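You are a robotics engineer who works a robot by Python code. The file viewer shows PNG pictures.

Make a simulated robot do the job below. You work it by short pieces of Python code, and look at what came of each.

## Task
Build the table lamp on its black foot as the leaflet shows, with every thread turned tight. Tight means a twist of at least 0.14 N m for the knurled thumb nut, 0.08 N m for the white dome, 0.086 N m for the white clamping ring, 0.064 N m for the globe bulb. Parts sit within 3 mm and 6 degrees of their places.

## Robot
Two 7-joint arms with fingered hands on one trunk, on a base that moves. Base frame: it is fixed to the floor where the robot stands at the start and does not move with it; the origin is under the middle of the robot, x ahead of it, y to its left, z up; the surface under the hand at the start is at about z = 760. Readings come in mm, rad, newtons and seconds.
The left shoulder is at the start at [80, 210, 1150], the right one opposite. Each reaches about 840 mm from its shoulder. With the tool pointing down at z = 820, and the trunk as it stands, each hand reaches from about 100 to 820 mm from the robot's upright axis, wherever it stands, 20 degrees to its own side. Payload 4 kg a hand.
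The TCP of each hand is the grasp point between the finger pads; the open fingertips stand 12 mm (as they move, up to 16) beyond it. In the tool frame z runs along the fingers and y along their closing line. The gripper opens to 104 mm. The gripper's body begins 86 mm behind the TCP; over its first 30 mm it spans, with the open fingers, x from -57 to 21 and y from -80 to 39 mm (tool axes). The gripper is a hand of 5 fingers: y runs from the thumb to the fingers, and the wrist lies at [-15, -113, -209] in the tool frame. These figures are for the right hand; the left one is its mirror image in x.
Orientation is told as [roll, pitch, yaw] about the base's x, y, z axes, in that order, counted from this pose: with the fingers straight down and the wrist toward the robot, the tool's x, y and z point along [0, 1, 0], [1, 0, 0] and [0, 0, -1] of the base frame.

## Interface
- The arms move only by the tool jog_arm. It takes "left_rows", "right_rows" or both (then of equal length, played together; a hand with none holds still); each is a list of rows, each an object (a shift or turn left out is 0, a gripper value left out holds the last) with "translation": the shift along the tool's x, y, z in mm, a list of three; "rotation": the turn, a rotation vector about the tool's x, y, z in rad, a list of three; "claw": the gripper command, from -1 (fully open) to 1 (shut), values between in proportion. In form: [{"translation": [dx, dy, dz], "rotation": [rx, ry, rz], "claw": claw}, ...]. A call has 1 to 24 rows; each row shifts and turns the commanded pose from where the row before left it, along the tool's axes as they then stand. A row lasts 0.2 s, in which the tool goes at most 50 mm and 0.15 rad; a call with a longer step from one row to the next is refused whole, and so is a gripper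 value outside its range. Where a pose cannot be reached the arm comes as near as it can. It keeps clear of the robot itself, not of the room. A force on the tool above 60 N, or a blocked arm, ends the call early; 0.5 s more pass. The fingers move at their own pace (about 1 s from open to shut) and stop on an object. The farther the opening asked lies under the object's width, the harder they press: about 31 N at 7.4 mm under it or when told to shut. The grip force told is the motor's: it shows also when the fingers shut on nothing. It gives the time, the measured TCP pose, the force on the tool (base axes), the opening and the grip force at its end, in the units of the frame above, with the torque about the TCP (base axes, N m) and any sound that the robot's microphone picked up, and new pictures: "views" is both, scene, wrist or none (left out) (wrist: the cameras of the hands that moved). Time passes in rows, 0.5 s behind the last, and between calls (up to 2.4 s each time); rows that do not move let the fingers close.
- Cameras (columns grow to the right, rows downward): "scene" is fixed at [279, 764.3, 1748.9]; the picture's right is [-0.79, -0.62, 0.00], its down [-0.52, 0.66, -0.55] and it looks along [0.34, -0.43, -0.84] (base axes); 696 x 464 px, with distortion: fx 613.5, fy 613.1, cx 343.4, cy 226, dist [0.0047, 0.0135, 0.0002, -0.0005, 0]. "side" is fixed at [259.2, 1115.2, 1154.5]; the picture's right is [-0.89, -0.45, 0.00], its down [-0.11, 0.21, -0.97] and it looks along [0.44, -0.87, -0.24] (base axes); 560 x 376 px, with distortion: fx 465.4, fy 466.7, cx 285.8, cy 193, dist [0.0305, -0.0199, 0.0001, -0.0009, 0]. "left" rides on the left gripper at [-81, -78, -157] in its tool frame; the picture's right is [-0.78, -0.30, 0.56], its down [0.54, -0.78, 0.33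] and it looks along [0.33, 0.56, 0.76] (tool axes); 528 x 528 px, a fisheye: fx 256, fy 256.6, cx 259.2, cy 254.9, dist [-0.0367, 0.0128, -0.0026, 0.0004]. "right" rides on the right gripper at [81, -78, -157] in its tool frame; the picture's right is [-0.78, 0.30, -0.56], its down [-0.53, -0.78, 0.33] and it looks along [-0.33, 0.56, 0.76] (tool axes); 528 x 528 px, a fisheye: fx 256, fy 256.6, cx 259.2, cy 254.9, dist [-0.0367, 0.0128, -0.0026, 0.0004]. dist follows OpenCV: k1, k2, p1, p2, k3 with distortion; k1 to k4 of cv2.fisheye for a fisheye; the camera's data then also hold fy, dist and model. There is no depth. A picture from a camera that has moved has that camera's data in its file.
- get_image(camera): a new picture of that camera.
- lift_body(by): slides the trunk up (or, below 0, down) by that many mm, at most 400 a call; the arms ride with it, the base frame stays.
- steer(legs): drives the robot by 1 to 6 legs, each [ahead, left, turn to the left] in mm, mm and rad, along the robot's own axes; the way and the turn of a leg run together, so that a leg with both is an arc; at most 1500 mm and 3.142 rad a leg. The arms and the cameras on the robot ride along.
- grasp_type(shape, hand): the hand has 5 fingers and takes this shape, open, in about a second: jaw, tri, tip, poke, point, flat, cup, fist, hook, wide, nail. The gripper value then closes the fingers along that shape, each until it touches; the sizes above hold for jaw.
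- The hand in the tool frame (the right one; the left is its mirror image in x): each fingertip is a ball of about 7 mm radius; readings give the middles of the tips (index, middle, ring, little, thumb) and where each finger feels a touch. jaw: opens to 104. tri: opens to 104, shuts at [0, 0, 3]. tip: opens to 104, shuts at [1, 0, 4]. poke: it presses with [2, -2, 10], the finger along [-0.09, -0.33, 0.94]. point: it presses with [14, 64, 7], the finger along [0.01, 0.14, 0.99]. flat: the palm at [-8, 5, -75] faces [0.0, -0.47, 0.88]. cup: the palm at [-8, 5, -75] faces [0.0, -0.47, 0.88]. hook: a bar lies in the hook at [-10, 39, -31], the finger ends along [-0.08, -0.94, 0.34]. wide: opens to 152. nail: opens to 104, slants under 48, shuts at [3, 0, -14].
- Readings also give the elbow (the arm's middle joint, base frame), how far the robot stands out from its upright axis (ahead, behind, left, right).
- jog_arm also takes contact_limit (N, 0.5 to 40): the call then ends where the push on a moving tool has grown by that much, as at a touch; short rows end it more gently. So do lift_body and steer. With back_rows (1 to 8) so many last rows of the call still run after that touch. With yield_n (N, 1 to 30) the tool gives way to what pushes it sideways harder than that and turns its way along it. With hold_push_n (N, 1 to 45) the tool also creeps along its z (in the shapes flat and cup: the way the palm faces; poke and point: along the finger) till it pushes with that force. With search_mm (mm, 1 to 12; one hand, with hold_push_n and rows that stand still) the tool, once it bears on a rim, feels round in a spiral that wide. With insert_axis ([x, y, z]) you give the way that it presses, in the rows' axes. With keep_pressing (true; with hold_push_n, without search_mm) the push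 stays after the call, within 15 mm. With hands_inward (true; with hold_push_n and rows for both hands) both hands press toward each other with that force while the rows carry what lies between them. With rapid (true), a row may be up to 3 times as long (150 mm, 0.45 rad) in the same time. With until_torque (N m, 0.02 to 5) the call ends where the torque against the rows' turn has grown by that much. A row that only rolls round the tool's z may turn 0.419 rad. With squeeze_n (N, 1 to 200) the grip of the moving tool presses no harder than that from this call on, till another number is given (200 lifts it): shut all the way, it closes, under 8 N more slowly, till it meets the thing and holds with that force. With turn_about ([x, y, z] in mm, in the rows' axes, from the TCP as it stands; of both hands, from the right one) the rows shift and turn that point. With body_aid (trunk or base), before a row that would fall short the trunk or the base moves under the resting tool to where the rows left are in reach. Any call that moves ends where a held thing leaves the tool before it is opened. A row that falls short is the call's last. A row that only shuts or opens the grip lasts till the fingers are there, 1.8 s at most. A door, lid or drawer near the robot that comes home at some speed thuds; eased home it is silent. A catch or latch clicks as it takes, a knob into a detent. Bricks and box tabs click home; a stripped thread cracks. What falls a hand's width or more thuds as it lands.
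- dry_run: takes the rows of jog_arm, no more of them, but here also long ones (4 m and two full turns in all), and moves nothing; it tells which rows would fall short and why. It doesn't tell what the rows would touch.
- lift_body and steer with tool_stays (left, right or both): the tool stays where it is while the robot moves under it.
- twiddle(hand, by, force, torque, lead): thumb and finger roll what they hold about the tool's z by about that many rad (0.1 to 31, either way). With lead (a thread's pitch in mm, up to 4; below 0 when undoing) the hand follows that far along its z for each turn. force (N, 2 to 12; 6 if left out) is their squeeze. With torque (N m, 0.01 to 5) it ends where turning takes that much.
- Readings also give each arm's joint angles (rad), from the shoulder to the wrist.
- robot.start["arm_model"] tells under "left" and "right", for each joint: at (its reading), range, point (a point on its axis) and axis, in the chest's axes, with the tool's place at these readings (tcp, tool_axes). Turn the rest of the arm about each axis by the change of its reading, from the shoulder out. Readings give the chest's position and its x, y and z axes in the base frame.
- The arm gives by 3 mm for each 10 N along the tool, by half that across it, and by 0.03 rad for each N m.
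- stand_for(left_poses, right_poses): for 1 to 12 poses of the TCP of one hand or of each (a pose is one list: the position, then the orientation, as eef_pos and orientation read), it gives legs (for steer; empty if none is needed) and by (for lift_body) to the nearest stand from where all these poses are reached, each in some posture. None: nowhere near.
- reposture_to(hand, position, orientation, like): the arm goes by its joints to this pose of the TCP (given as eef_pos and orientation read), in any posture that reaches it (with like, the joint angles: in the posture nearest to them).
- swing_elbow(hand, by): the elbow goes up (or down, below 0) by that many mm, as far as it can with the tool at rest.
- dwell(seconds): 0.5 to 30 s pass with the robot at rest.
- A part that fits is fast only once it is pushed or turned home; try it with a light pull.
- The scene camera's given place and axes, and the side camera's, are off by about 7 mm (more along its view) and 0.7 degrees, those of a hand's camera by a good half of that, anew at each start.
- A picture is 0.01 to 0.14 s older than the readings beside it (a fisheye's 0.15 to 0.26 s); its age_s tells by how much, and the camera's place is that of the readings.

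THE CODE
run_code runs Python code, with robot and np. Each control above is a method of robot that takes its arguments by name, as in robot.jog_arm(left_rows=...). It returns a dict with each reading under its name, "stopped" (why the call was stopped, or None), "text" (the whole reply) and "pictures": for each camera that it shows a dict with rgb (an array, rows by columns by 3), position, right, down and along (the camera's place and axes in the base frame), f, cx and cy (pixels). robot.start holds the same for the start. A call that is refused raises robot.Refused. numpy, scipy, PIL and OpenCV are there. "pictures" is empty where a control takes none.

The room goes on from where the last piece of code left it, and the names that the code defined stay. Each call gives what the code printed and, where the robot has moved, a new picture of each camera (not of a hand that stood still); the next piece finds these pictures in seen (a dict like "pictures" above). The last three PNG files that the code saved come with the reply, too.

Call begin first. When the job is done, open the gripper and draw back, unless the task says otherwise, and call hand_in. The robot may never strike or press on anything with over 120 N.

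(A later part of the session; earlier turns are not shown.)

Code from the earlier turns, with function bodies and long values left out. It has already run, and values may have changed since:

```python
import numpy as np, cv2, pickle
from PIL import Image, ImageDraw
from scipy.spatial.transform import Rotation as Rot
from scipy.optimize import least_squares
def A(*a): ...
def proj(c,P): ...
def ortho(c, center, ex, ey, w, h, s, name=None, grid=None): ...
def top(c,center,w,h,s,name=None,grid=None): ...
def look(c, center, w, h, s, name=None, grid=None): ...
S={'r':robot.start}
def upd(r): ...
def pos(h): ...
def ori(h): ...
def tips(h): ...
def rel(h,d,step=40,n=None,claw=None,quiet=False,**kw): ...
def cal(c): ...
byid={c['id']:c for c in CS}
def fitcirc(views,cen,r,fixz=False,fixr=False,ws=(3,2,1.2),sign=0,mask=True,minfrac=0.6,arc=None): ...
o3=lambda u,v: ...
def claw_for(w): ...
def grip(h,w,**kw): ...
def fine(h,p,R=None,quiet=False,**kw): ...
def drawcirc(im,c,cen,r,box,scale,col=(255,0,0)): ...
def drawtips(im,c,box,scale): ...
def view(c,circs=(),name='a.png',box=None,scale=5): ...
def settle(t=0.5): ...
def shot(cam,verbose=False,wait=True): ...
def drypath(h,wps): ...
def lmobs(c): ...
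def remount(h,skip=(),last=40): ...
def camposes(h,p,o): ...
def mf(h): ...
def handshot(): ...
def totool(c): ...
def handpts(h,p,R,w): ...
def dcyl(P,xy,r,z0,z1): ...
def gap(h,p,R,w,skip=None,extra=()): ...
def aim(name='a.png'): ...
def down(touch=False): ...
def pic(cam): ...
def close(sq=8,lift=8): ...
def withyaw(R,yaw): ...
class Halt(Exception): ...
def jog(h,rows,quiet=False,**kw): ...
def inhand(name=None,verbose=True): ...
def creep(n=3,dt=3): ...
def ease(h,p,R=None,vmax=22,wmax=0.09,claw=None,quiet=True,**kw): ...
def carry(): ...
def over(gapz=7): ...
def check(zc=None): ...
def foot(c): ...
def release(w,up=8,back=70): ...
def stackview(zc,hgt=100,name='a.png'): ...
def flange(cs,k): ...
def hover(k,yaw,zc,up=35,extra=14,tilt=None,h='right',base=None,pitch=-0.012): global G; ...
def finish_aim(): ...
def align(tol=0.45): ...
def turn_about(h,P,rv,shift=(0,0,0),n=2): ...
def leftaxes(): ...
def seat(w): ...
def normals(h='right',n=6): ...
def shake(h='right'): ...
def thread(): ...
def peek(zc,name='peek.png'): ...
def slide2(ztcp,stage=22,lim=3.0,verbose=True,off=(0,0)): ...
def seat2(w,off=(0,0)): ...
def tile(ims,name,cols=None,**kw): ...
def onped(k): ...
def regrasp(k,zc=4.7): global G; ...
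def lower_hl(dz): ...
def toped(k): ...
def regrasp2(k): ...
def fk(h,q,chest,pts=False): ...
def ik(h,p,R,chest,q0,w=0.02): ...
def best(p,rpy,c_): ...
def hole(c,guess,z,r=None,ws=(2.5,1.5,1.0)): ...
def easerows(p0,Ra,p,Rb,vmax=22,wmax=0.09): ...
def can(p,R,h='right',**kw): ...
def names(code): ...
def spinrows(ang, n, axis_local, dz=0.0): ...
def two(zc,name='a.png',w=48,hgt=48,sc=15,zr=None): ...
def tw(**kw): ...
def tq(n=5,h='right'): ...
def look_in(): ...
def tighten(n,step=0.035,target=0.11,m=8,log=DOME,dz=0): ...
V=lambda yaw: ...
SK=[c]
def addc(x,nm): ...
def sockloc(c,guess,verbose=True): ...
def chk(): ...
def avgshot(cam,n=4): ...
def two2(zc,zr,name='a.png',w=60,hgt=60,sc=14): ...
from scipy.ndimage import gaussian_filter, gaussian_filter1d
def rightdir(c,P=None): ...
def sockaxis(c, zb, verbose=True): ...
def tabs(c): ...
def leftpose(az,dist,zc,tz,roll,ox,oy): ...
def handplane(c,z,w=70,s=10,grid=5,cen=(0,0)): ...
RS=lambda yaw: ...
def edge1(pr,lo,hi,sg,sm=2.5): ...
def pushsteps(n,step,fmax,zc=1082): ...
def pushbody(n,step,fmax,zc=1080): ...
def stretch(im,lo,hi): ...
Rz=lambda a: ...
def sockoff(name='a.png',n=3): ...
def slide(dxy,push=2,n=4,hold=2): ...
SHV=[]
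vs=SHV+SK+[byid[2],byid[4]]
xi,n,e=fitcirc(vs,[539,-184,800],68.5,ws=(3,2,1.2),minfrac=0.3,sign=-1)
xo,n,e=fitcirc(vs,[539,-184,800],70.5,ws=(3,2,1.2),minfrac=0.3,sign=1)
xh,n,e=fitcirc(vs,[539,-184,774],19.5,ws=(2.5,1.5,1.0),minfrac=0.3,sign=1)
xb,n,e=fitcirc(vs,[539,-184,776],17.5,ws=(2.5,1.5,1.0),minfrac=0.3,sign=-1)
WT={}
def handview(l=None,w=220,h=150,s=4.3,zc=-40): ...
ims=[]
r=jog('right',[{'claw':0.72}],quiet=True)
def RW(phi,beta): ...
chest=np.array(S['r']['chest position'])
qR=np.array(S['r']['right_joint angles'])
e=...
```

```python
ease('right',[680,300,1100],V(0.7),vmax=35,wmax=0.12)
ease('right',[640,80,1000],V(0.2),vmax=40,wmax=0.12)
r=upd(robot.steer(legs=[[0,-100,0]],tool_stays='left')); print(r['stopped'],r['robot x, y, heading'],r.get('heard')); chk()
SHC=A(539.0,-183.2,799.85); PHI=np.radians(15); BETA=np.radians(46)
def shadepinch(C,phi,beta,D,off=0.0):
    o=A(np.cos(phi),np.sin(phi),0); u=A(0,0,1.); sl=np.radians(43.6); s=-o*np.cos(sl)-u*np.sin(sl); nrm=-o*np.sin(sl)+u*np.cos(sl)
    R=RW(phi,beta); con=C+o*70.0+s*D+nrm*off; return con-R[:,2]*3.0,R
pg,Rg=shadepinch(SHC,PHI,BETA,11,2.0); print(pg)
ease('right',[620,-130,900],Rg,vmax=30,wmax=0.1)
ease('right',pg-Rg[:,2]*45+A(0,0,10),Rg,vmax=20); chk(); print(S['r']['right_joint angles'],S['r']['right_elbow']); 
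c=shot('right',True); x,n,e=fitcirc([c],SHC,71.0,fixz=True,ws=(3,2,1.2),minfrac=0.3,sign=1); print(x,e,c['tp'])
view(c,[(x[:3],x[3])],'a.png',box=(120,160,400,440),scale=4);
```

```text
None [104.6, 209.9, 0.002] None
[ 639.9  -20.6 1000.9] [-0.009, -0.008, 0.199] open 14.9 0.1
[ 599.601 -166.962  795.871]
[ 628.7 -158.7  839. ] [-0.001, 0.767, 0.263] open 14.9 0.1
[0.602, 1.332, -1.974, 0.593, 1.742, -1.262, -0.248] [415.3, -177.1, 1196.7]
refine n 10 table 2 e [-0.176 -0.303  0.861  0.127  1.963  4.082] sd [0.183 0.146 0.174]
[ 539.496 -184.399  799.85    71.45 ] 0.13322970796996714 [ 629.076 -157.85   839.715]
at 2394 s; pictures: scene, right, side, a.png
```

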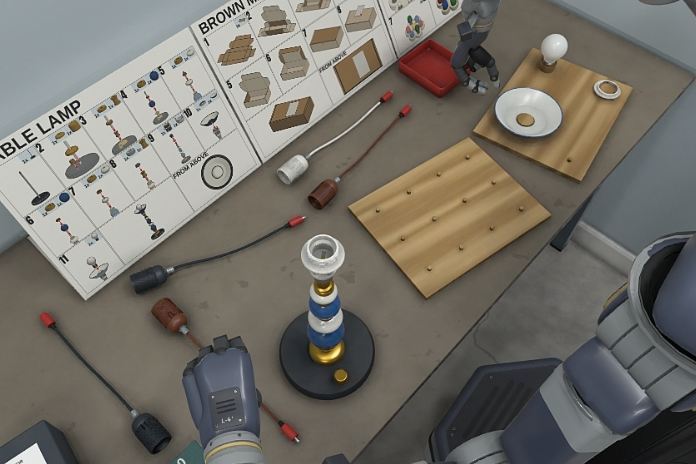

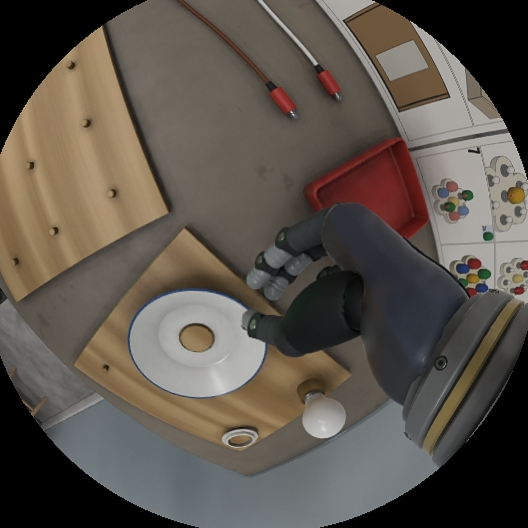

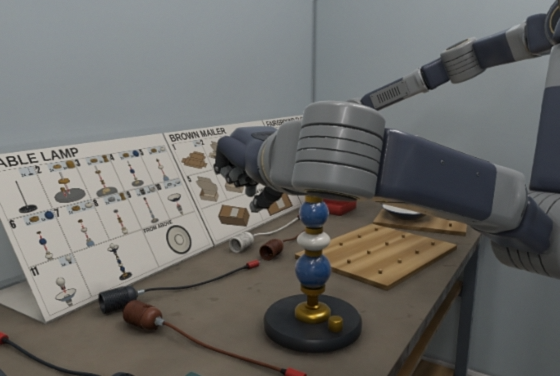

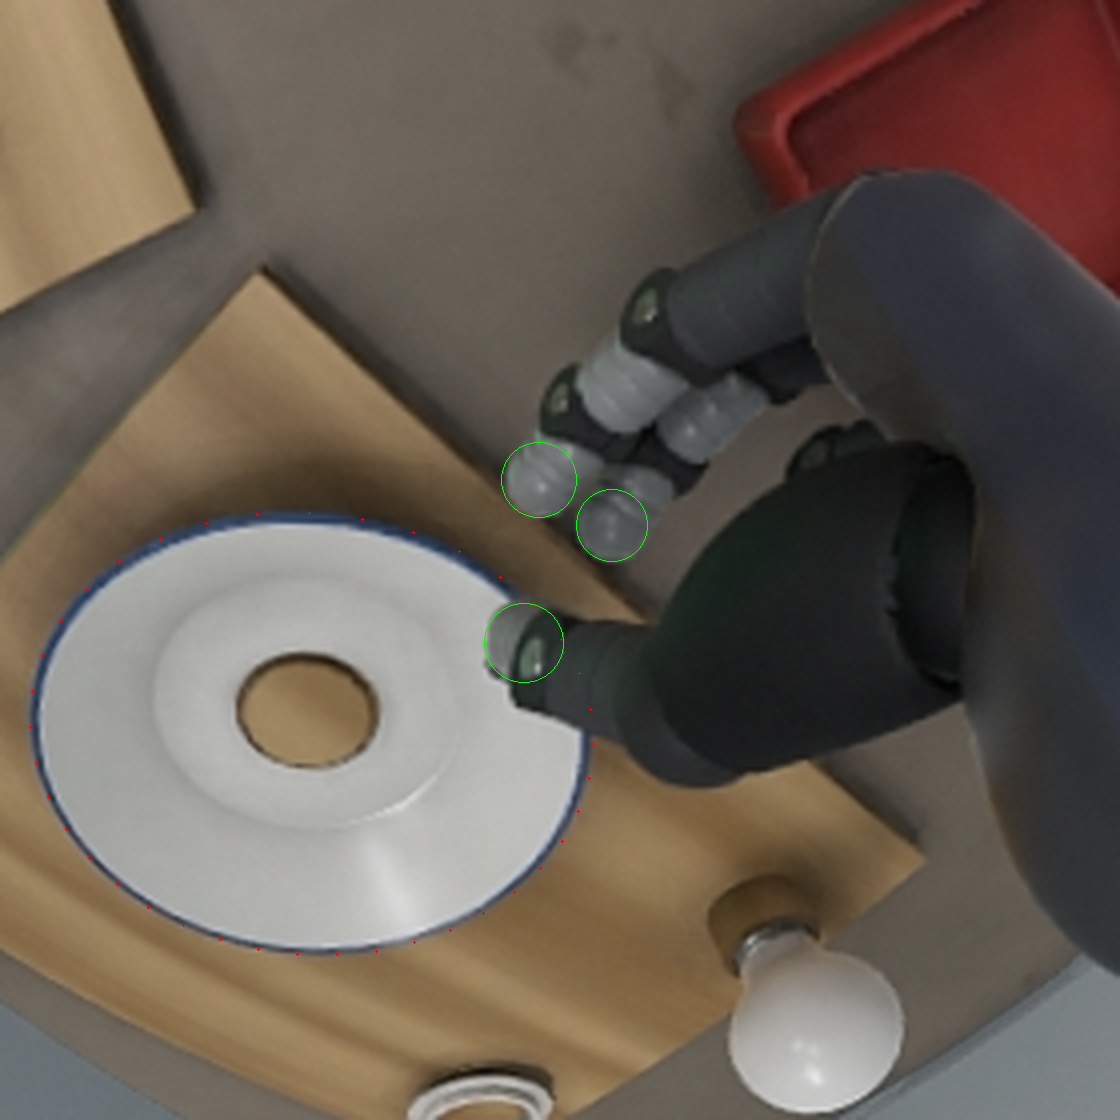

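```python
from scipy.ndimage import map_coordinates
def circ3(C,nrm,r,n=72):
    nrm=nrm/np.linalg.norm(nrm); a=np.cross(nrm,A(0,1.,0)); a/=np.linalg.norm(a); b=np.cross(nrm,a); t=np.linspace(0,2*np.pi,n,endpoint=False)
    return C+r*(np.cos(t)[:,None]*a+np.sin(t)[:,None]*b)
def shadefit(c,C,nrm,ws=(14,7,4,3),r=69.9,verbose=True):
    im=c['rgb'].astype(float); bl=gaussian_filter(im[...,2]-im[...,0],0.6); x=np.r_[C,nrm[0]/nrm[2],nrm[1]/nrm[2]]
    for w in ws:
        P=circ3(x[:3],A(x[3],x[4],1),r,120); U=proj(c,P); Tn=np.roll(U,-1,0)-np.roll(U,1,0); N=np.c_[Tn[:,1],-Tn[:,0]]; N/=np.linalg.norm(N,axis=1)[:,None]
        s=np.arange(-w,w+0.01,0.25); Q=U[:,None]+s[None,:,None]*N[:,None]; v=map_coordinates(bl,[Q[...,1],Q[...,0]],order=1,mode='nearest')
        pk=v.max(1); ok=(pk>18)&(v.argmax(1)>1)&(v.argmax(1)<len(s)-2); wv=np.maximum(v-0.7*pk[:,None],0); off=(wv@s)/np.maximum(wv.sum(1),1e-6); E=U+off[:,None]*N
        def f(p): return ((proj(c,circ3(p[:3],A(p[3],p[4],1),r,120))-E)*N).sum(1)[ok]
        o=least_squares(f,x,loss='cauchy',f_scale=0.4,x_scale=[1,1,1,.02,.02]); x=o.x
    nrm=A(x[3],x[4],1); nrm/=np.linalg.norm(nrm); C=x[:3]
    loc=c['tR'].T@(C-c['tp']); nl=c['tR'].T@nrm
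    if verbose: print('shade',C.round(1),'tilt deg',np.degrees(nrm[:2]).round(1),'n',ok.sum(),'e',np.median(np.abs(o.fun)).round(2),'local',loc.round(1),nl.round(3))
    return C,nrm,loc,nl
def shadeview(c,C,nrm,box=(110,170,350,410),scale=4):
    im=Image.fromarray(c['rgb'][box[1]:box[3],box[0]:box[2]]).resize(((box[2]-box[0])*scale,(box[3]-box[1])*scale),Image.BICUBIC); from PIL import ImageDraw; d=ImageDraw.Draw(im)
    for P in (circ3(C,nrm,69.9,60),circ3(C-nrm*25.5,nrm,19.6,30)):
        for u in (proj(c,P)+0.5-A(box[0],box[1]))*scale: d.ellipse([u[0]-1.3,u[1]-1.3,u[0]+1.3,u[1]+1.3],fill=(255,0,0))
    return im
C,nn,loc,nl=shadefit(c,SHC,A(0,0,1.))
pg,Rg=shadepinch(C,PHI,BETA,11,2.0); rel('right',pg-Rg[:,2]*26-c['tp'],step=5,quiet=True)
c=shot('right',True); C,nn,loc,nl=shadefit(c,SHC,A(0,0,1.)); pg,Rg=shadepinch(C,PHI,BETA,11,2.0); print('to go (tool)',c['tR'].T@(pg-c['tp']),c['tp'],mf('right'))
shadeview(c,C,nn).save('a.png')
```

```text
shade [ 538.5 -184.6  797.8] tilt deg [-0.  -0.2] n 63 e 0.04 local [ -2.1 -39.   95.7] [-0.003 -0.694 -0.72 ]
refine n 9 table 2 e [ 0.042  0.844 -0.772  0.739  1.707  1.799] sd [0.157 0.123 0.162]
shade [ 538.6 -184.4  798.3] tilt deg [-0.1 -0.2] n 63 e 0.04 local [  0.1 -49.5  65.2] [-0.003 -0.695 -0.719]
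to go (tool) [-0.115 -1.491 24.62 ] [ 616.709 -163.313  811.06 ] [ 0.16  0.19 -0.16]
at 2397 s; pictures: scene, right, side, a.png
```

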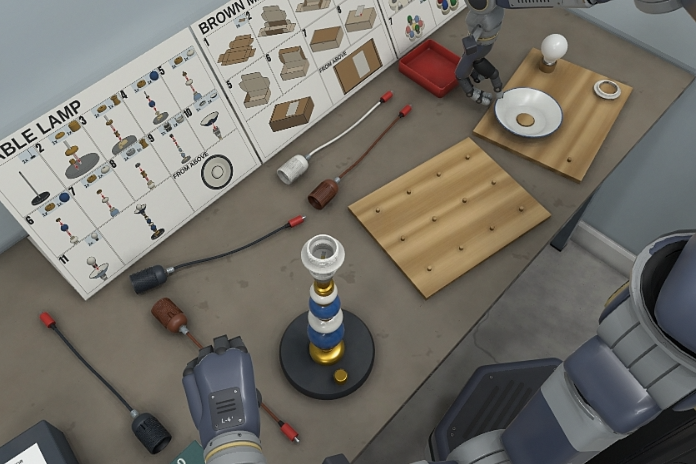

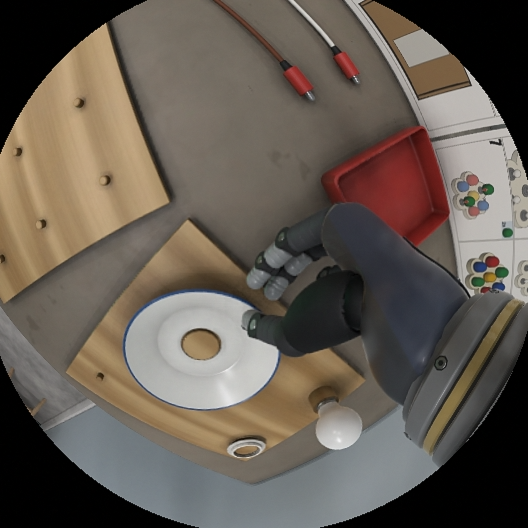

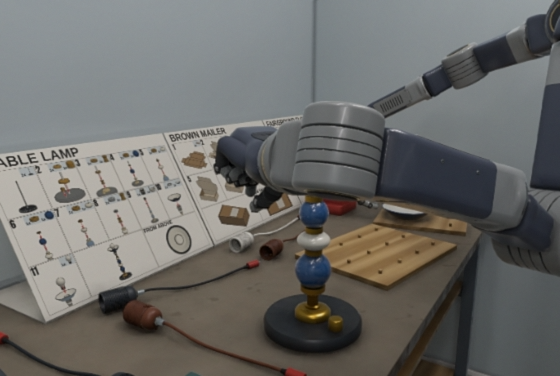

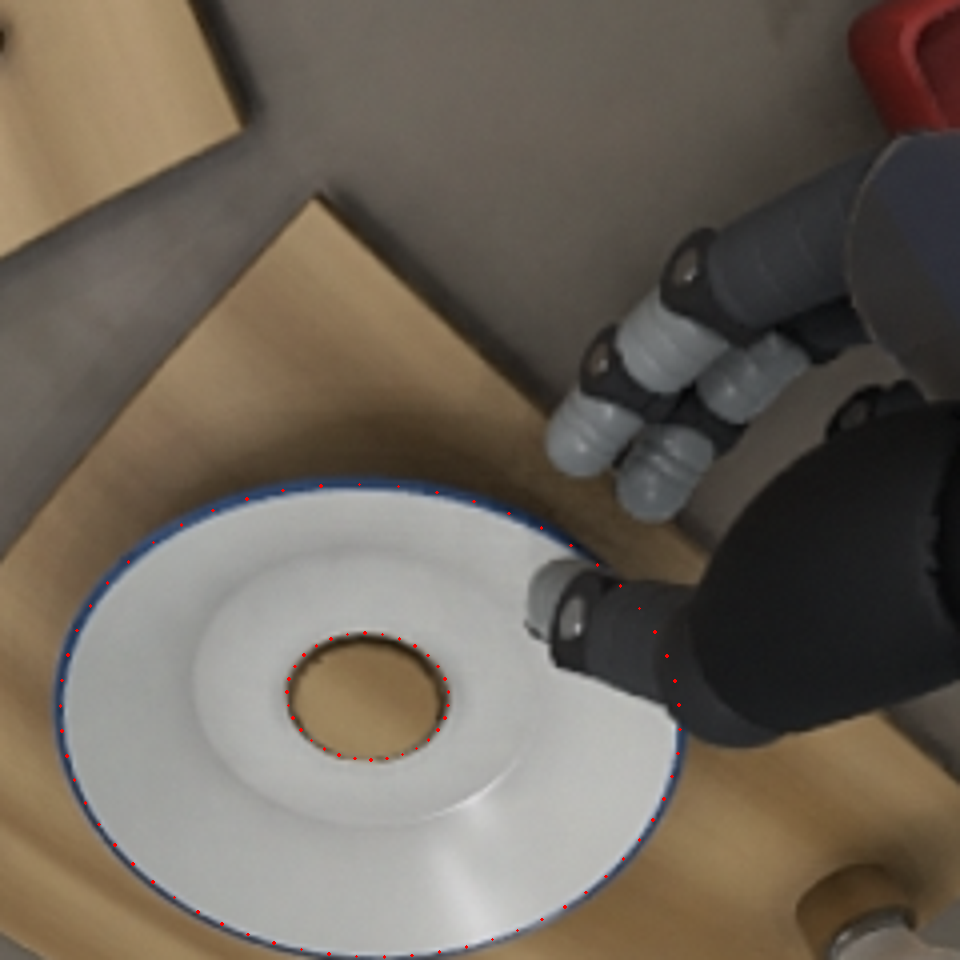

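```python
C,nn,loc,nl=shadefit(c,SHC,A(0,0,1.),r=69.6); pg,Rg=shadepinch(C,PHI,BETA,11,1.8); dd=c['tR'].T@(pg-c['tp']); print(dd)
R=ori('right'); rel('right',R@A(dd[0],dd[1],4),n=3,quiet=True)
r=rel('right',R@A(0,0,dd[2]-10),step=2,contact_limit=2.5,quiet=True); print(r['stopped'])
c=shot('right'); C,nn,loc,nl=shadefit(c,SHC,A(0,0,1.),r=69.6); pg,Rg=shadepinch(C,PHI,BETA,11,1.8); dd=c['tR'].T@(pg-c['tp']); print(dd,mf('right'))
if not r['stopped']:
    r=rel('right',R@dd,step=1.2,contact_limit=2.5,quiet=True); print(r['stopped'])
    c=shot('right'); C,nn,loc,nl=shadefit(c,SHC,A(0,0,1.),r=69.6); pg,Rg=shadepinch(C,PHI,BETA,11,1.8); dd=c['tR'].T@(pg-c['tp']); print(dd,mf('right'),pos('right'),S['r'].get('right_touch'))
shadeview(c,C,nn,box=(110,200,350,440)).save('a.png')
```

```text
shade [ 539.1 -183.9  799.1] tilt deg [-0.1 -0.2] n 63 e 0.04 local [  0.4 -49.6  64.3] [-0.003 -0.695 -0.719]
[ 0.227 -1.409 23.706]
None
shade [ 539.2 -183.7  799.2] tilt deg [-0.  -0.2] n 69 e 0.05 local [  0.2 -47.7  47.4] [-0.004 -0.694 -0.72 ]
[0.053 0.478 6.777] [-0.09 -0.03  0.17]
None
shade [ 539.2 -183.7  799.2] tilt deg [ 0.  -0.3] n 73 e 0.03 local [ -0.7 -48.5  40.7] [-0.005 -0.693 -0.72 ]
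[-0.833 -0.338  0.084] [0.04 0.01 0.39] [ 600.3 -167.2  795.6] None
at 2404 s; pictures: scene, right, side, a.png
```

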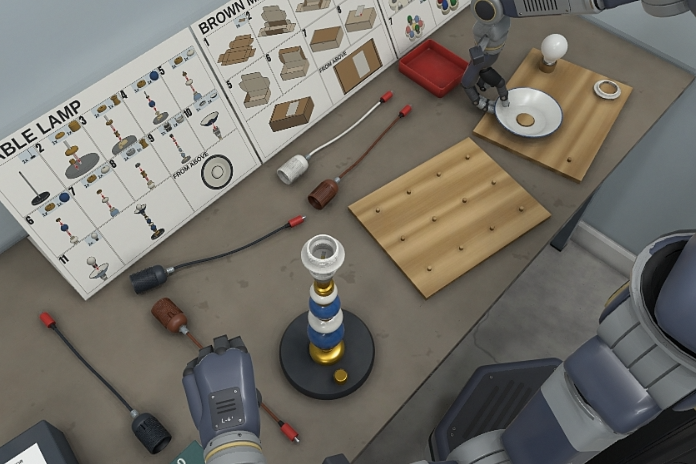

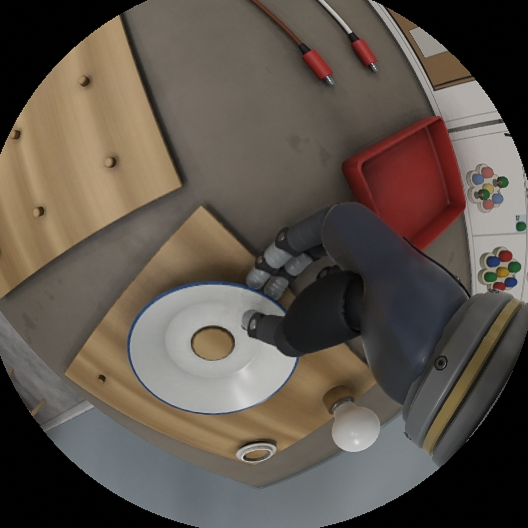

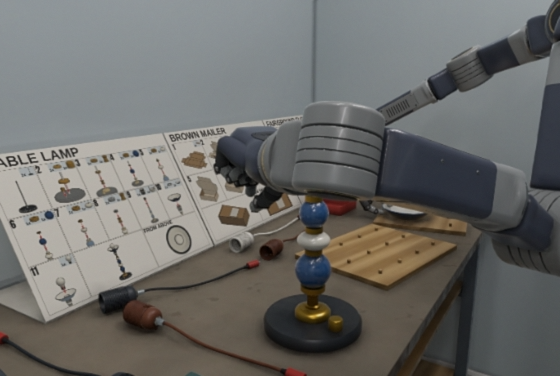

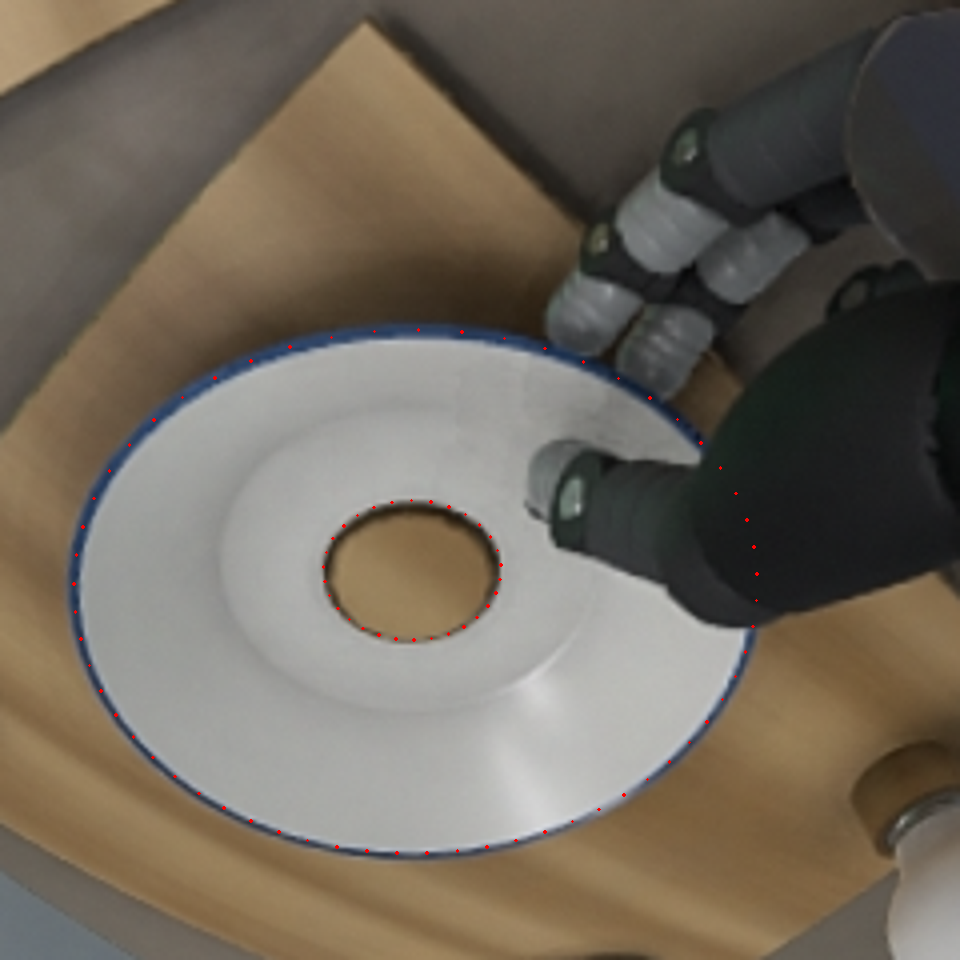

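```python
F0s=tq(4); print(F0s)
r=jog('right',[{'translation':[0,0.7,0.5],'claw':0.84},{'translation':[0,0.6,0.5]},{}],quiet=True,squeeze_n=8); print(r['right_opening'],mf('right'),S['r'].get('right_touch'))
r=jog('right',[{'claw':1}],squeeze_n=8); T,F=tq(3); print(F,T,S['r']['right_opening'],S['r']['right_gripper_force'],S['r'].get('right_touch'),tips('right').round(1).tolist())
c=shot('right'); C,nn,loc,nl=shadefit(c,SHC,A(0,0,1.),r=69.6)
shadeview(c,C,nn,box=(110,200,350,440)).save('a.png')
```

```text
(array([-0.002, -0.005, -0.007]), array([ 0.06 , -0.025,  0.045]))
7.8 [ 0.03 -0.06  0.05] None
right t 2409.6 pos [600.7, -168.9, 793.8] rpy [-0.001, 0.766, 0.261] F [-2.1, -0.9, 0.8] T [0.01, -0.01, -0.01] open 0.0 grip 7.9 stop None
    {'left_mean force': [0.08, -0.07, -0.02], 'right_mean force': [-0.48, -0.34, 0.45], 'right_touch': [[9.9, 3.0, 2.8], [-9.1, 2.4, 3.5], None, None, [0.0, -0.4, 3.2]], "right joints allow a turn about the tool's z of": [1.571, -0.349]}
[-1.5   -0.413  0.487] [0.    0.013 0.007] 0.0 7.5 [[9.0, 0.4, 3.0], [-9.0, 1.7, 3.7], None, None, [0.2, -1.1, 2.1]] [[8.6, 6.9, 3.9], [-9.2, 6.9, 4.2], [-24.2, -3.9, -65.8], [-37.6, -4.3, -69.4], [0.1, -6.9, 3.1]]
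shade [ 541.  -183.1  799.4] tilt deg [ 0.1 -0.2] n 73 e 0.03 local [  0.2 -47.7  38.3] [-0.004 -0.693 -0.721]
at 2412 s; pictures: scene, right, side, a.png
```

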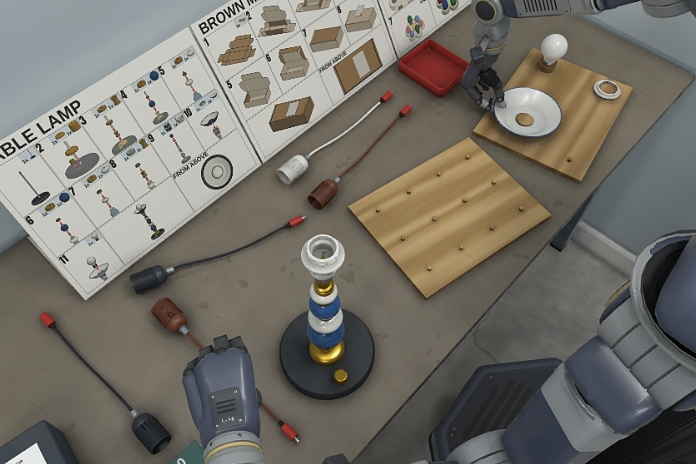

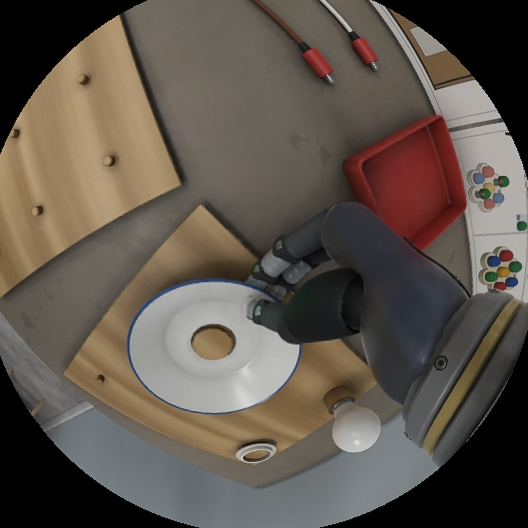

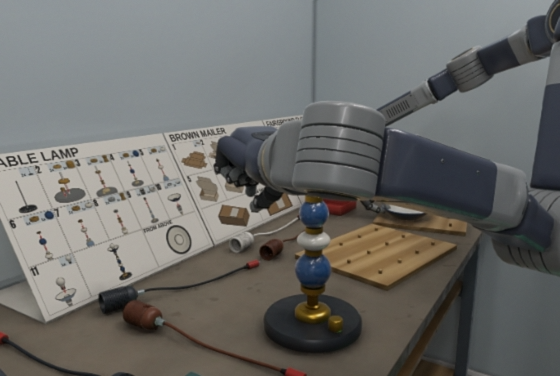

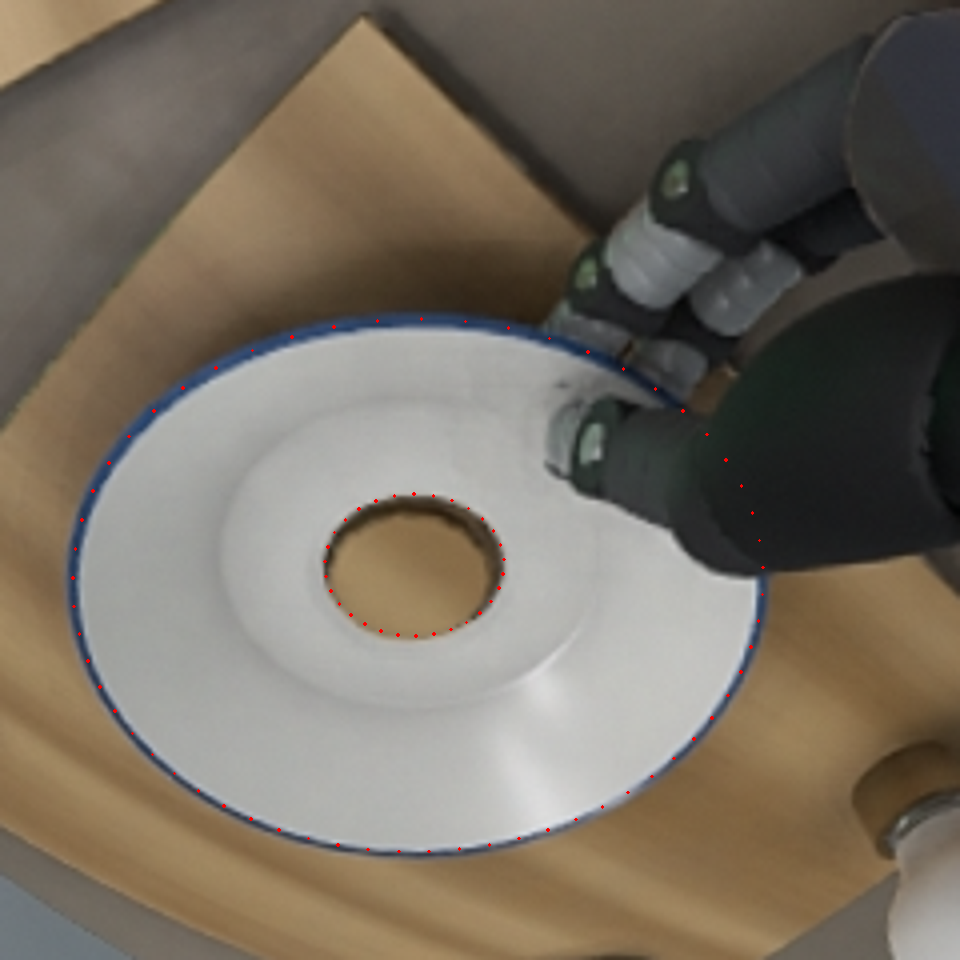

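```python
rel('right',[-1.4,-0.4,0.5],n=2,quiet=True)
r=jog('right',[{'claw':1}],squeeze_n=20,quiet=True); T,F=tq(3); print(F,T,S['r']['right_opening'],S['r']['right_gripper_force'],S['r'].get('right_touch'))
def sh(verbose=True):
    global C,nn,loc,nl,c
    c=shot('right'); C,nn,loc,nl=shadefit(c,c['tp']+c['tR']@loc,c['tR']@nl,r=69.6,verbose=verbose); return c
sh()
for dz in (3,4,4,5):
    rel('right',[0,0,dz],step=1.5,quiet=True); T,F=tq(3); print('z',pos('right')[2],'F',F.round(2),'T',T.round(3),S['r']['right_gripper_force'],S['r'].get('right_touch')); sh()
shadeview(c,C,nn,box=(110,200,350,440)).save('a.png')
```

```text
[ 0.39  -0.517  0.537] [-0.02   0.017  0.037] 0.0 19.9 [[9.1, 1.5, 3.0], [-5.8, 2.1, 3.9], None, None, [0.5, -1.3, 2.7]]
shade [ 539.3 -182.   799.3] tilt deg [ 0.  -0.2] n 70 e 0.05 local [  1.7 -47.8  38.1] [-0.004 -0.693 -0.721]
z 794.8 F [-0.05 -0.11 -0.61] T [0.003 0.01  0.007] 20.1 [[10.4, 0.8, 2.4], [-6.4, 2.3, 3.0], None, None, [2.5, -1.1, 3.5]]
shade [ 539.5 -182.9  800.6] tilt deg [-0.8 -2. ] n 63 e 0.04 local [  1.1 -47.   38.9] [-0.03  -0.708 -0.705]
z 799.7 F [-0.4  -0.05 -0.82] T [ 0.013 -0.037 -0.03 ] 20.1 [[6.9, 2.5, 2.4], [-8.3, 2.5, 4.0], None, None, [0.3, -1.1, 3.5]]
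shade [ 539.1 -183.7  802. ] tilt deg [-3.3 -2.2] n 62 e 0.05 local [  0.1 -45.2  40.7] [-0.022 -0.738 -0.675]
z 804.3 F [-0.46 -0.3  -1.11] T [ 0.013 -0.043  0.01 ] 19.7 [[9.1, 2.0, 3.9], [-9.1, 2.7, 4.1], None, None, [-1.3, -1.9, 1.5]]
shade [ 539.7 -184.   804.4] tilt deg [-5.4 -1.5] n 68 e 0.05 local [ -0.2 -44.   42.5] [ 0.   -0.76 -0.65]
z 807.9 F [ 0.07  0.2  -0.88] T [ 0.003 -0.033 -0.017] 19.9 [[9.2, 1.4, 3.7], [-9.0, 1.7, 4.3], None, None, [-0.8, -1.2, 1.6]]
shade [ 540.  -184.2  808.4] tilt deg [-5.8 -1.8] n 68 e 0.06 local [ -0.5 -43.7  42.8] [-0.003 -0.764 -0.645]
at 2427 s; pictures: scene, right, side, a.png
```

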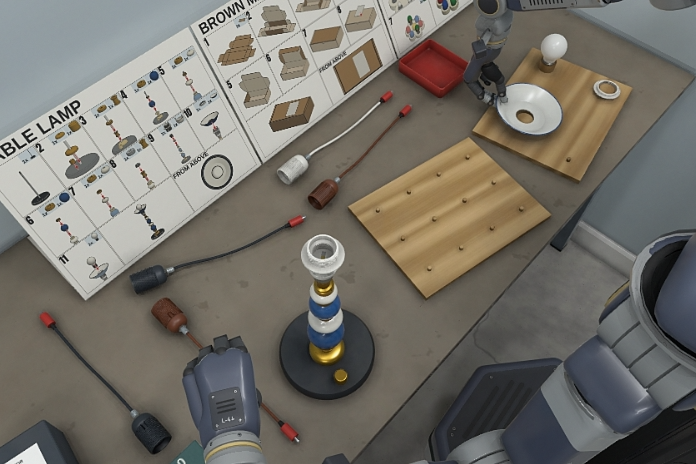

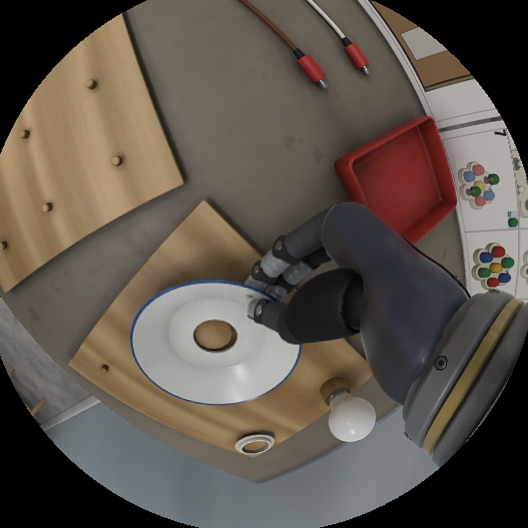

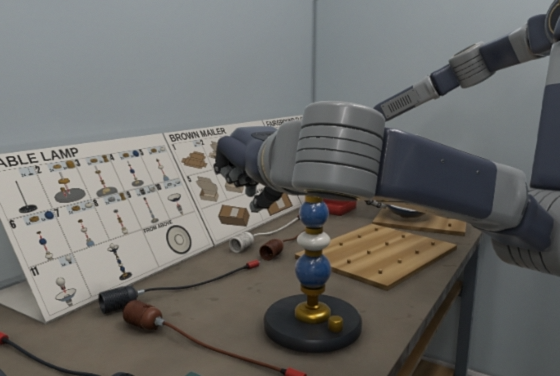

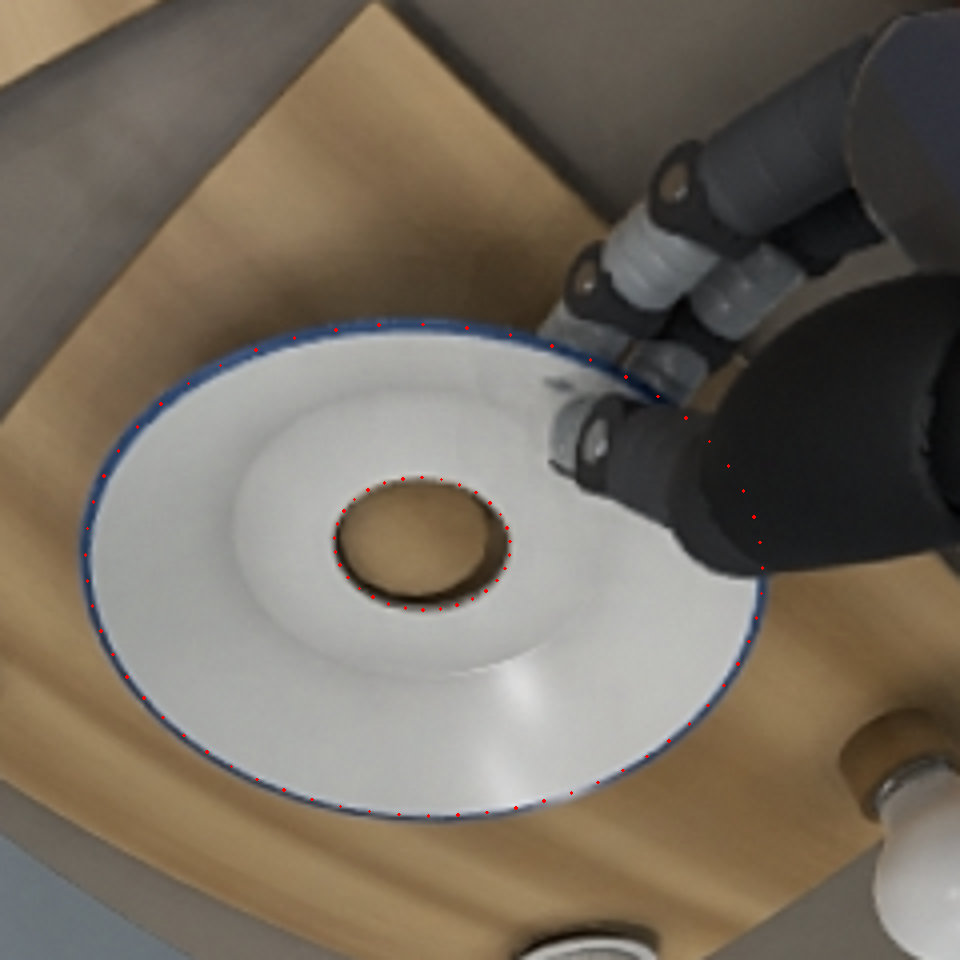

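```python
def levelR(R=None):
    R=ori('right') if R is None else R; n_=R@nl; w=np.cross(n_,A(0,0,1.)); return Rot.from_rotvec(w).as_matrix()@R
ease('right',pos('right'),levelR(),wmax=0.02); sh()
upd(robot.dwell(seconds=10)); sh()
R=ori('right'); rows=[{'translation':(R.T@A(*d_)).tolist()} for d_ in ([0,0,4],[0,0,-4],[0,0,4],[0,0,-4],[0,0,4],[0,0,-4],[0,0,0])]; jog('right',rows,quiet=True); sh()
upd(robot.dwell(seconds=20)); sh(); print(S['r']['right_mean force'],S['r'].get('right_touch'),S['r']['right_gripper_force'])
```

```text
shade [ 540.2 -181.1  813.7] tilt deg [-2.  -0.8] n 67 e 0.05 local [  1.7 -42.4  44.4] [-0.006 -0.788 -0.615]
shade [ 541.5 -186.7  811.2] tilt deg [ -0.6 -16.4] n 51 e 0.05 local [ -3.9 -40.6  46.1] [-0.276 -0.787 -0.551]
shade [ 540.3 -185.   812.1] tilt deg [-3.3 -6.6] n 59 e 0.09 local [ -1.2 -40.8  45.9] [-0.097 -0.814 -0.572]
shade [ 536.8 -171.4  811. ] tilt deg [-3.8  0. ] n 66 e 0.04 local [ 12.9 -39.8  46.5] [ 0.015 -0.805 -0.592]
[0.1, 0.16, -0.79] [[7.0, 3.1, 4.0], [-9.1, -0.5, 4.4], None, None, [0.0, -0.8, 1.7]] 19.8
at 2463 s; pictures: scene, right, side
```

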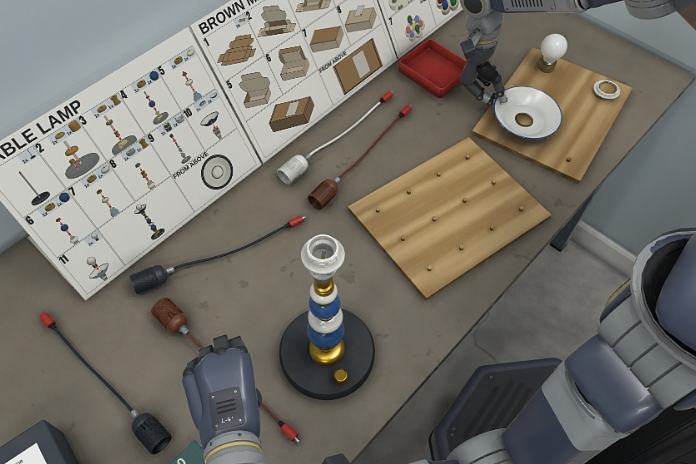

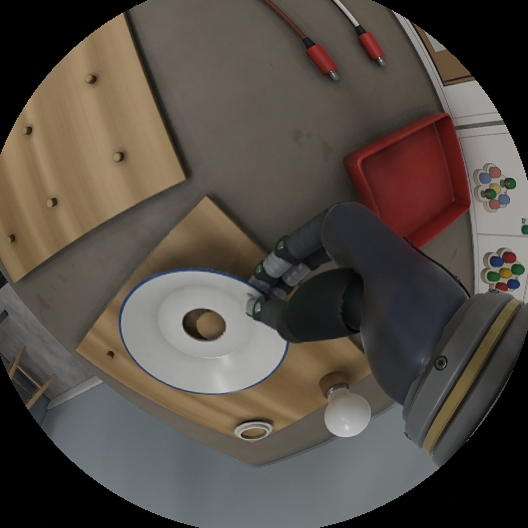

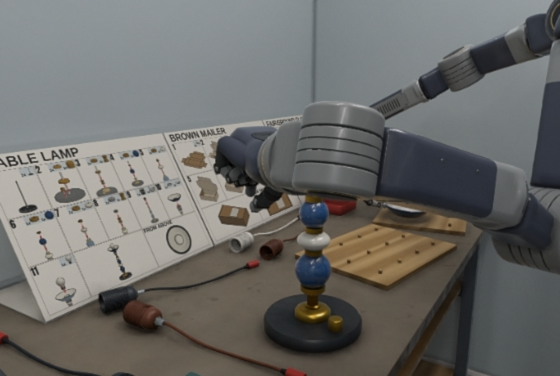

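```python
for i in range(12):
    r=upd(robot.dwell(seconds=0.5)); c=cal(pic('right')); C,nn,loc,nl=shadefit(c,c['tp']+c['tR']@loc,c['tR']@nl,r=69.6,verbose=False,ws=(20,10,5,3))
    print(r['time'],loc.round(1),nl.round(3),r.get('right_touch'),tips('right')[[0,1,4]].round(1).tolist(),r['right_gripper_force'])
shadeview(c,C,nn,box=(110,200,350,440)).save('a.png')
```

```text
2463.5 [ 12.6 -39.8  46.5] [ 0.01  -0.806 -0.592] [[7.5, 2.6, 3.0], [-6.9, 0.4, 5.0], None, None, [-0.5, -0.5, 2.0]] [[6.7, 7.5, 3.8], [-8.4, 5.4, 4.3], [0.0, -4.5, 2.8]] 20.1
2464.0 [ 11.3 -40.1  46.5] [-0.005 -0.805 -0.593] [[7.0, 3.5, 4.4], [-7.3, 1.0, 4.7], None, None, [-1.6, -0.7, 1.4]] [[6.7, 7.5, 3.8], [-8.4, 5.4, 4.3], [0.0, -4.5, 2.8]] 20.0
2464.5 [  8.1 -40.7  46.5] [-0.057 -0.804 -0.591] [[6.1, 2.2, 3.7], [-8.9, 1.3, 4.2], None, None, [-2.8, -0.3, 1.5]] [[6.7, 5.9, 3.2], [-8.4, 5.4, 4.3], [-0.9, -4.7, 3.4]] 19.8
2465.0 [  6.1 -41.1  46.4] [-0.092 -0.801 -0.591] [[6.1, 2.0, 3.8], [-9.1, 1.0, 4.2], None, None, [-2.2, -0.9, 2.3]] [[6.7, 5.9, 3.2], [-8.1, 5.8, 3.6], [-0.9, -4.7, 3.4]] 19.5
2465.6 [  5.8 -41.2  46.5] [-0.096 -0.8   -0.592] [[5.9, 2.5, 4.7], [-8.4, 0.1, 3.6], None, None, [-2.8, -1.4, 2.7]] [[6.7, 5.9, 3.2], [-8.1, 5.8, 3.6], [-0.9, -4.7, 3.4]] 19.7
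2466.1 [  5.8 -41.1  46.5] [-0.096 -0.801 -0.591] [[5.9, 1.7, 4.0], [-7.9, 2.0, 4.3], None, None, [-2.1, -1.1, 1.8]] [[6.7, 5.9, 3.2], [-8.1, 5.8, 3.6], [-0.9, -4.7, 3.4]] 20.1
2466.6 [ -0.9 -41.4  46.9] [-0.208 -0.79  -0.576] [[1.8, -5.9, -0.1], [-9.1, 5.6, 4.0], None, None, [-9.8, 2.0, 0.8]] [[6.8, -2.4, 0.1], [-5.9, 8.9, 5.2], [-11.2, -1.1, -0.9]] 20.3
2467.1 [-234.2   60.7   29.2] [-0.966 -0.165  0.198] [[2.0, -6.7, -1.9], [-10.1, 6.8, 3.9], None, None, [-8.5, 2.7, 1.5]] [[6.4, -4.5, -0.6], [-8.3, 9.4, 5.5], [-11.8, 0.6, -0.7]] 20.3
2467.6 [-234.2   60.7   29.2] [ 0.966  0.165 -0.198] [[2.3, -6.7, -0.8], [-9.3, 6.9, 4.0], None, None, [-8.0, 3.8, 1.5]] [[6.2, -3.6, 0.2], [-7.2, 10.9, 6.3], [-11.1, -0.3, 0.4]] 20.1
2468.1 [-234.2   60.7   29.2] [-0.966 -0.165  0.198] [[2.7, -6.9, -2.4], [-9.5, 7.4, 4.6], None, None, [-7.2, 2.5, 0.8]] [[7.0, -3.9, -0.3], [-7.2, 10.9, 6.3], [-10.0, 0.1, 0.4]] 20.3
2468.6 [-234.2   60.7   29.2] [ 0.966  0.165 -0.198] [[-0.2, -5.7, -0.7], [-11.0, 6.0, 4.8], None, None, [-9.3, 0.9, 0.9]] [[4.4, -3.9, -0.1], [-8.7, 9.2, 5.5], [-11.1, -0.7, 0.1]] 19.9
2469.1 [-234.2   60.7   29.2] [-0.966 -0.165  0.198] [[4.7, -6.4, -0.9], [-9.9, 6.1, 5.1], None, None, [-6.8, 1.3, 2.7]] [[8.0, -3.9, -0.1], [-8.8, 9.6, 6.1], [-9.2, -1.8, 0.5]] 20.3
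at 2469 s; pictures: scene, side, a.png
```

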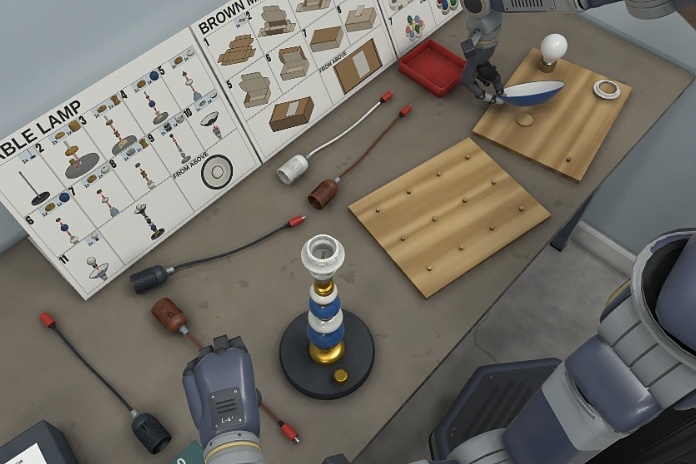

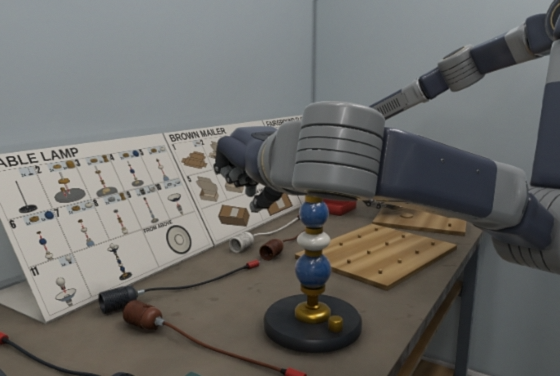

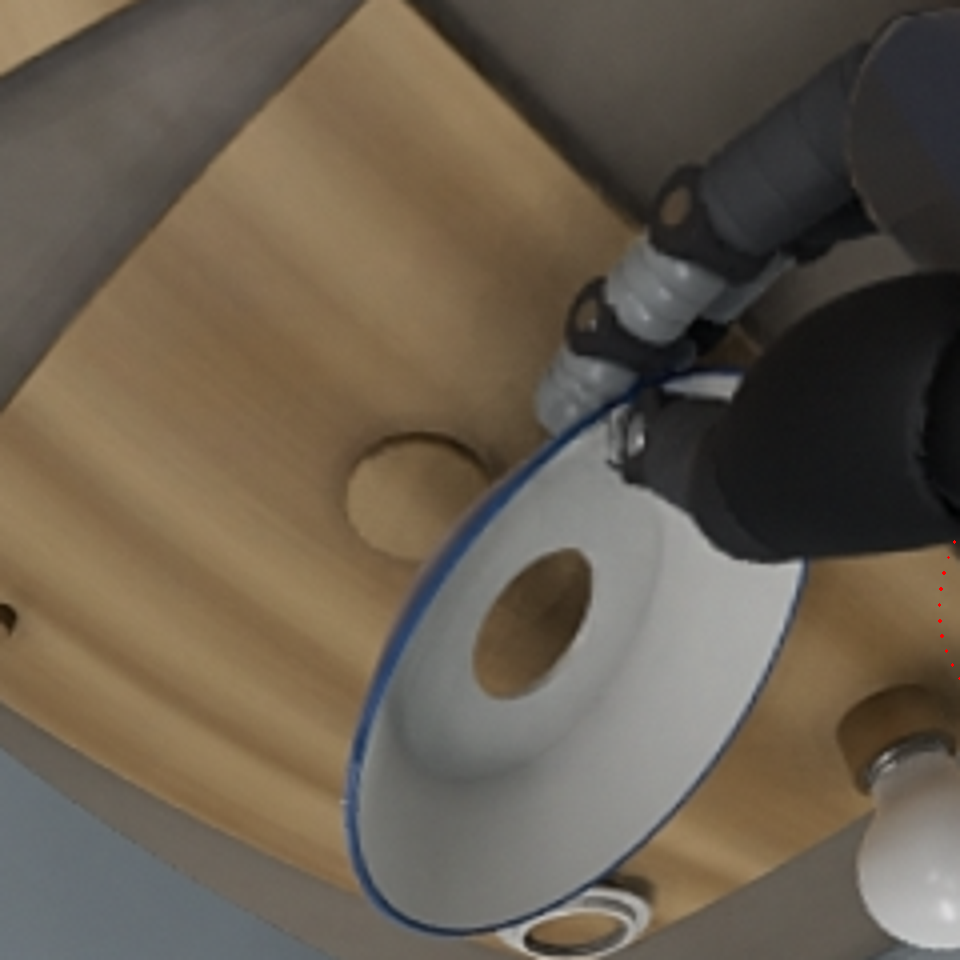

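```python
c=shot('right'); best_=None
for a in (-0.5,-0.65,-0.8,-0.95):
  for b in (-0.2,0,0.2):
    Q=Rot.from_rotvec([0,0,a]).as_matrix()@Rot.from_rotvec([0,b,0]).as_matrix(); l0=A(-4,0,2)+Q@A(0,-42,42.5); n0=Q@A(0,-0.78,-0.62)
    try:
        C_,n_,l_,nl_=shadefit(c,c['tp']+c['tR']@l0,c['tR']@n0,r=69.6,verbose=False,ws=(25,14,7,4,3))
    except Exception as e: continue
    U=proj(c,circ3(C_,n_,69.6,120)); im=c['rgb'].astype(float); v=map_coordinates(im[...,2]-im[...,0],[U[:,1],U[:,0]],order=1); sc=(v>18).sum()
    if best_ is None or sc>best_[0]: best_=(sc,C_,n_,l_,nl_)
sc,C,nn,loc,nl=best_; print(sc,C,nn,loc,nl,np.degrees(np.arccos(nn[2])))
P=np.r_[circ3(C,nn,71,90),circ3(C-nn*27,nn,43,90)]; i=P[:,2].argmin(); print('lowest',P[i],'F',mf('right'),tq(3))
shadeview(c,C,nn,box=(110,210,350,450)).save('a.png')
```

```text
53 [ 524.487 -233.835  767.732] [ 0.224 -0.959  0.174] [-44.287 -24.687  96.02 ] [-0.984 -0.154 -0.085] 79.99158832469452
lowest [ 528.047 -245.673  697.816] F [-0.11  0.31 -0.75] (array([ 0.017, -0.027, -0.02 ]), array([-0.11 ,  0.227, -0.69 ]))
at 2472 s; pictures: scene, side, a.png
```

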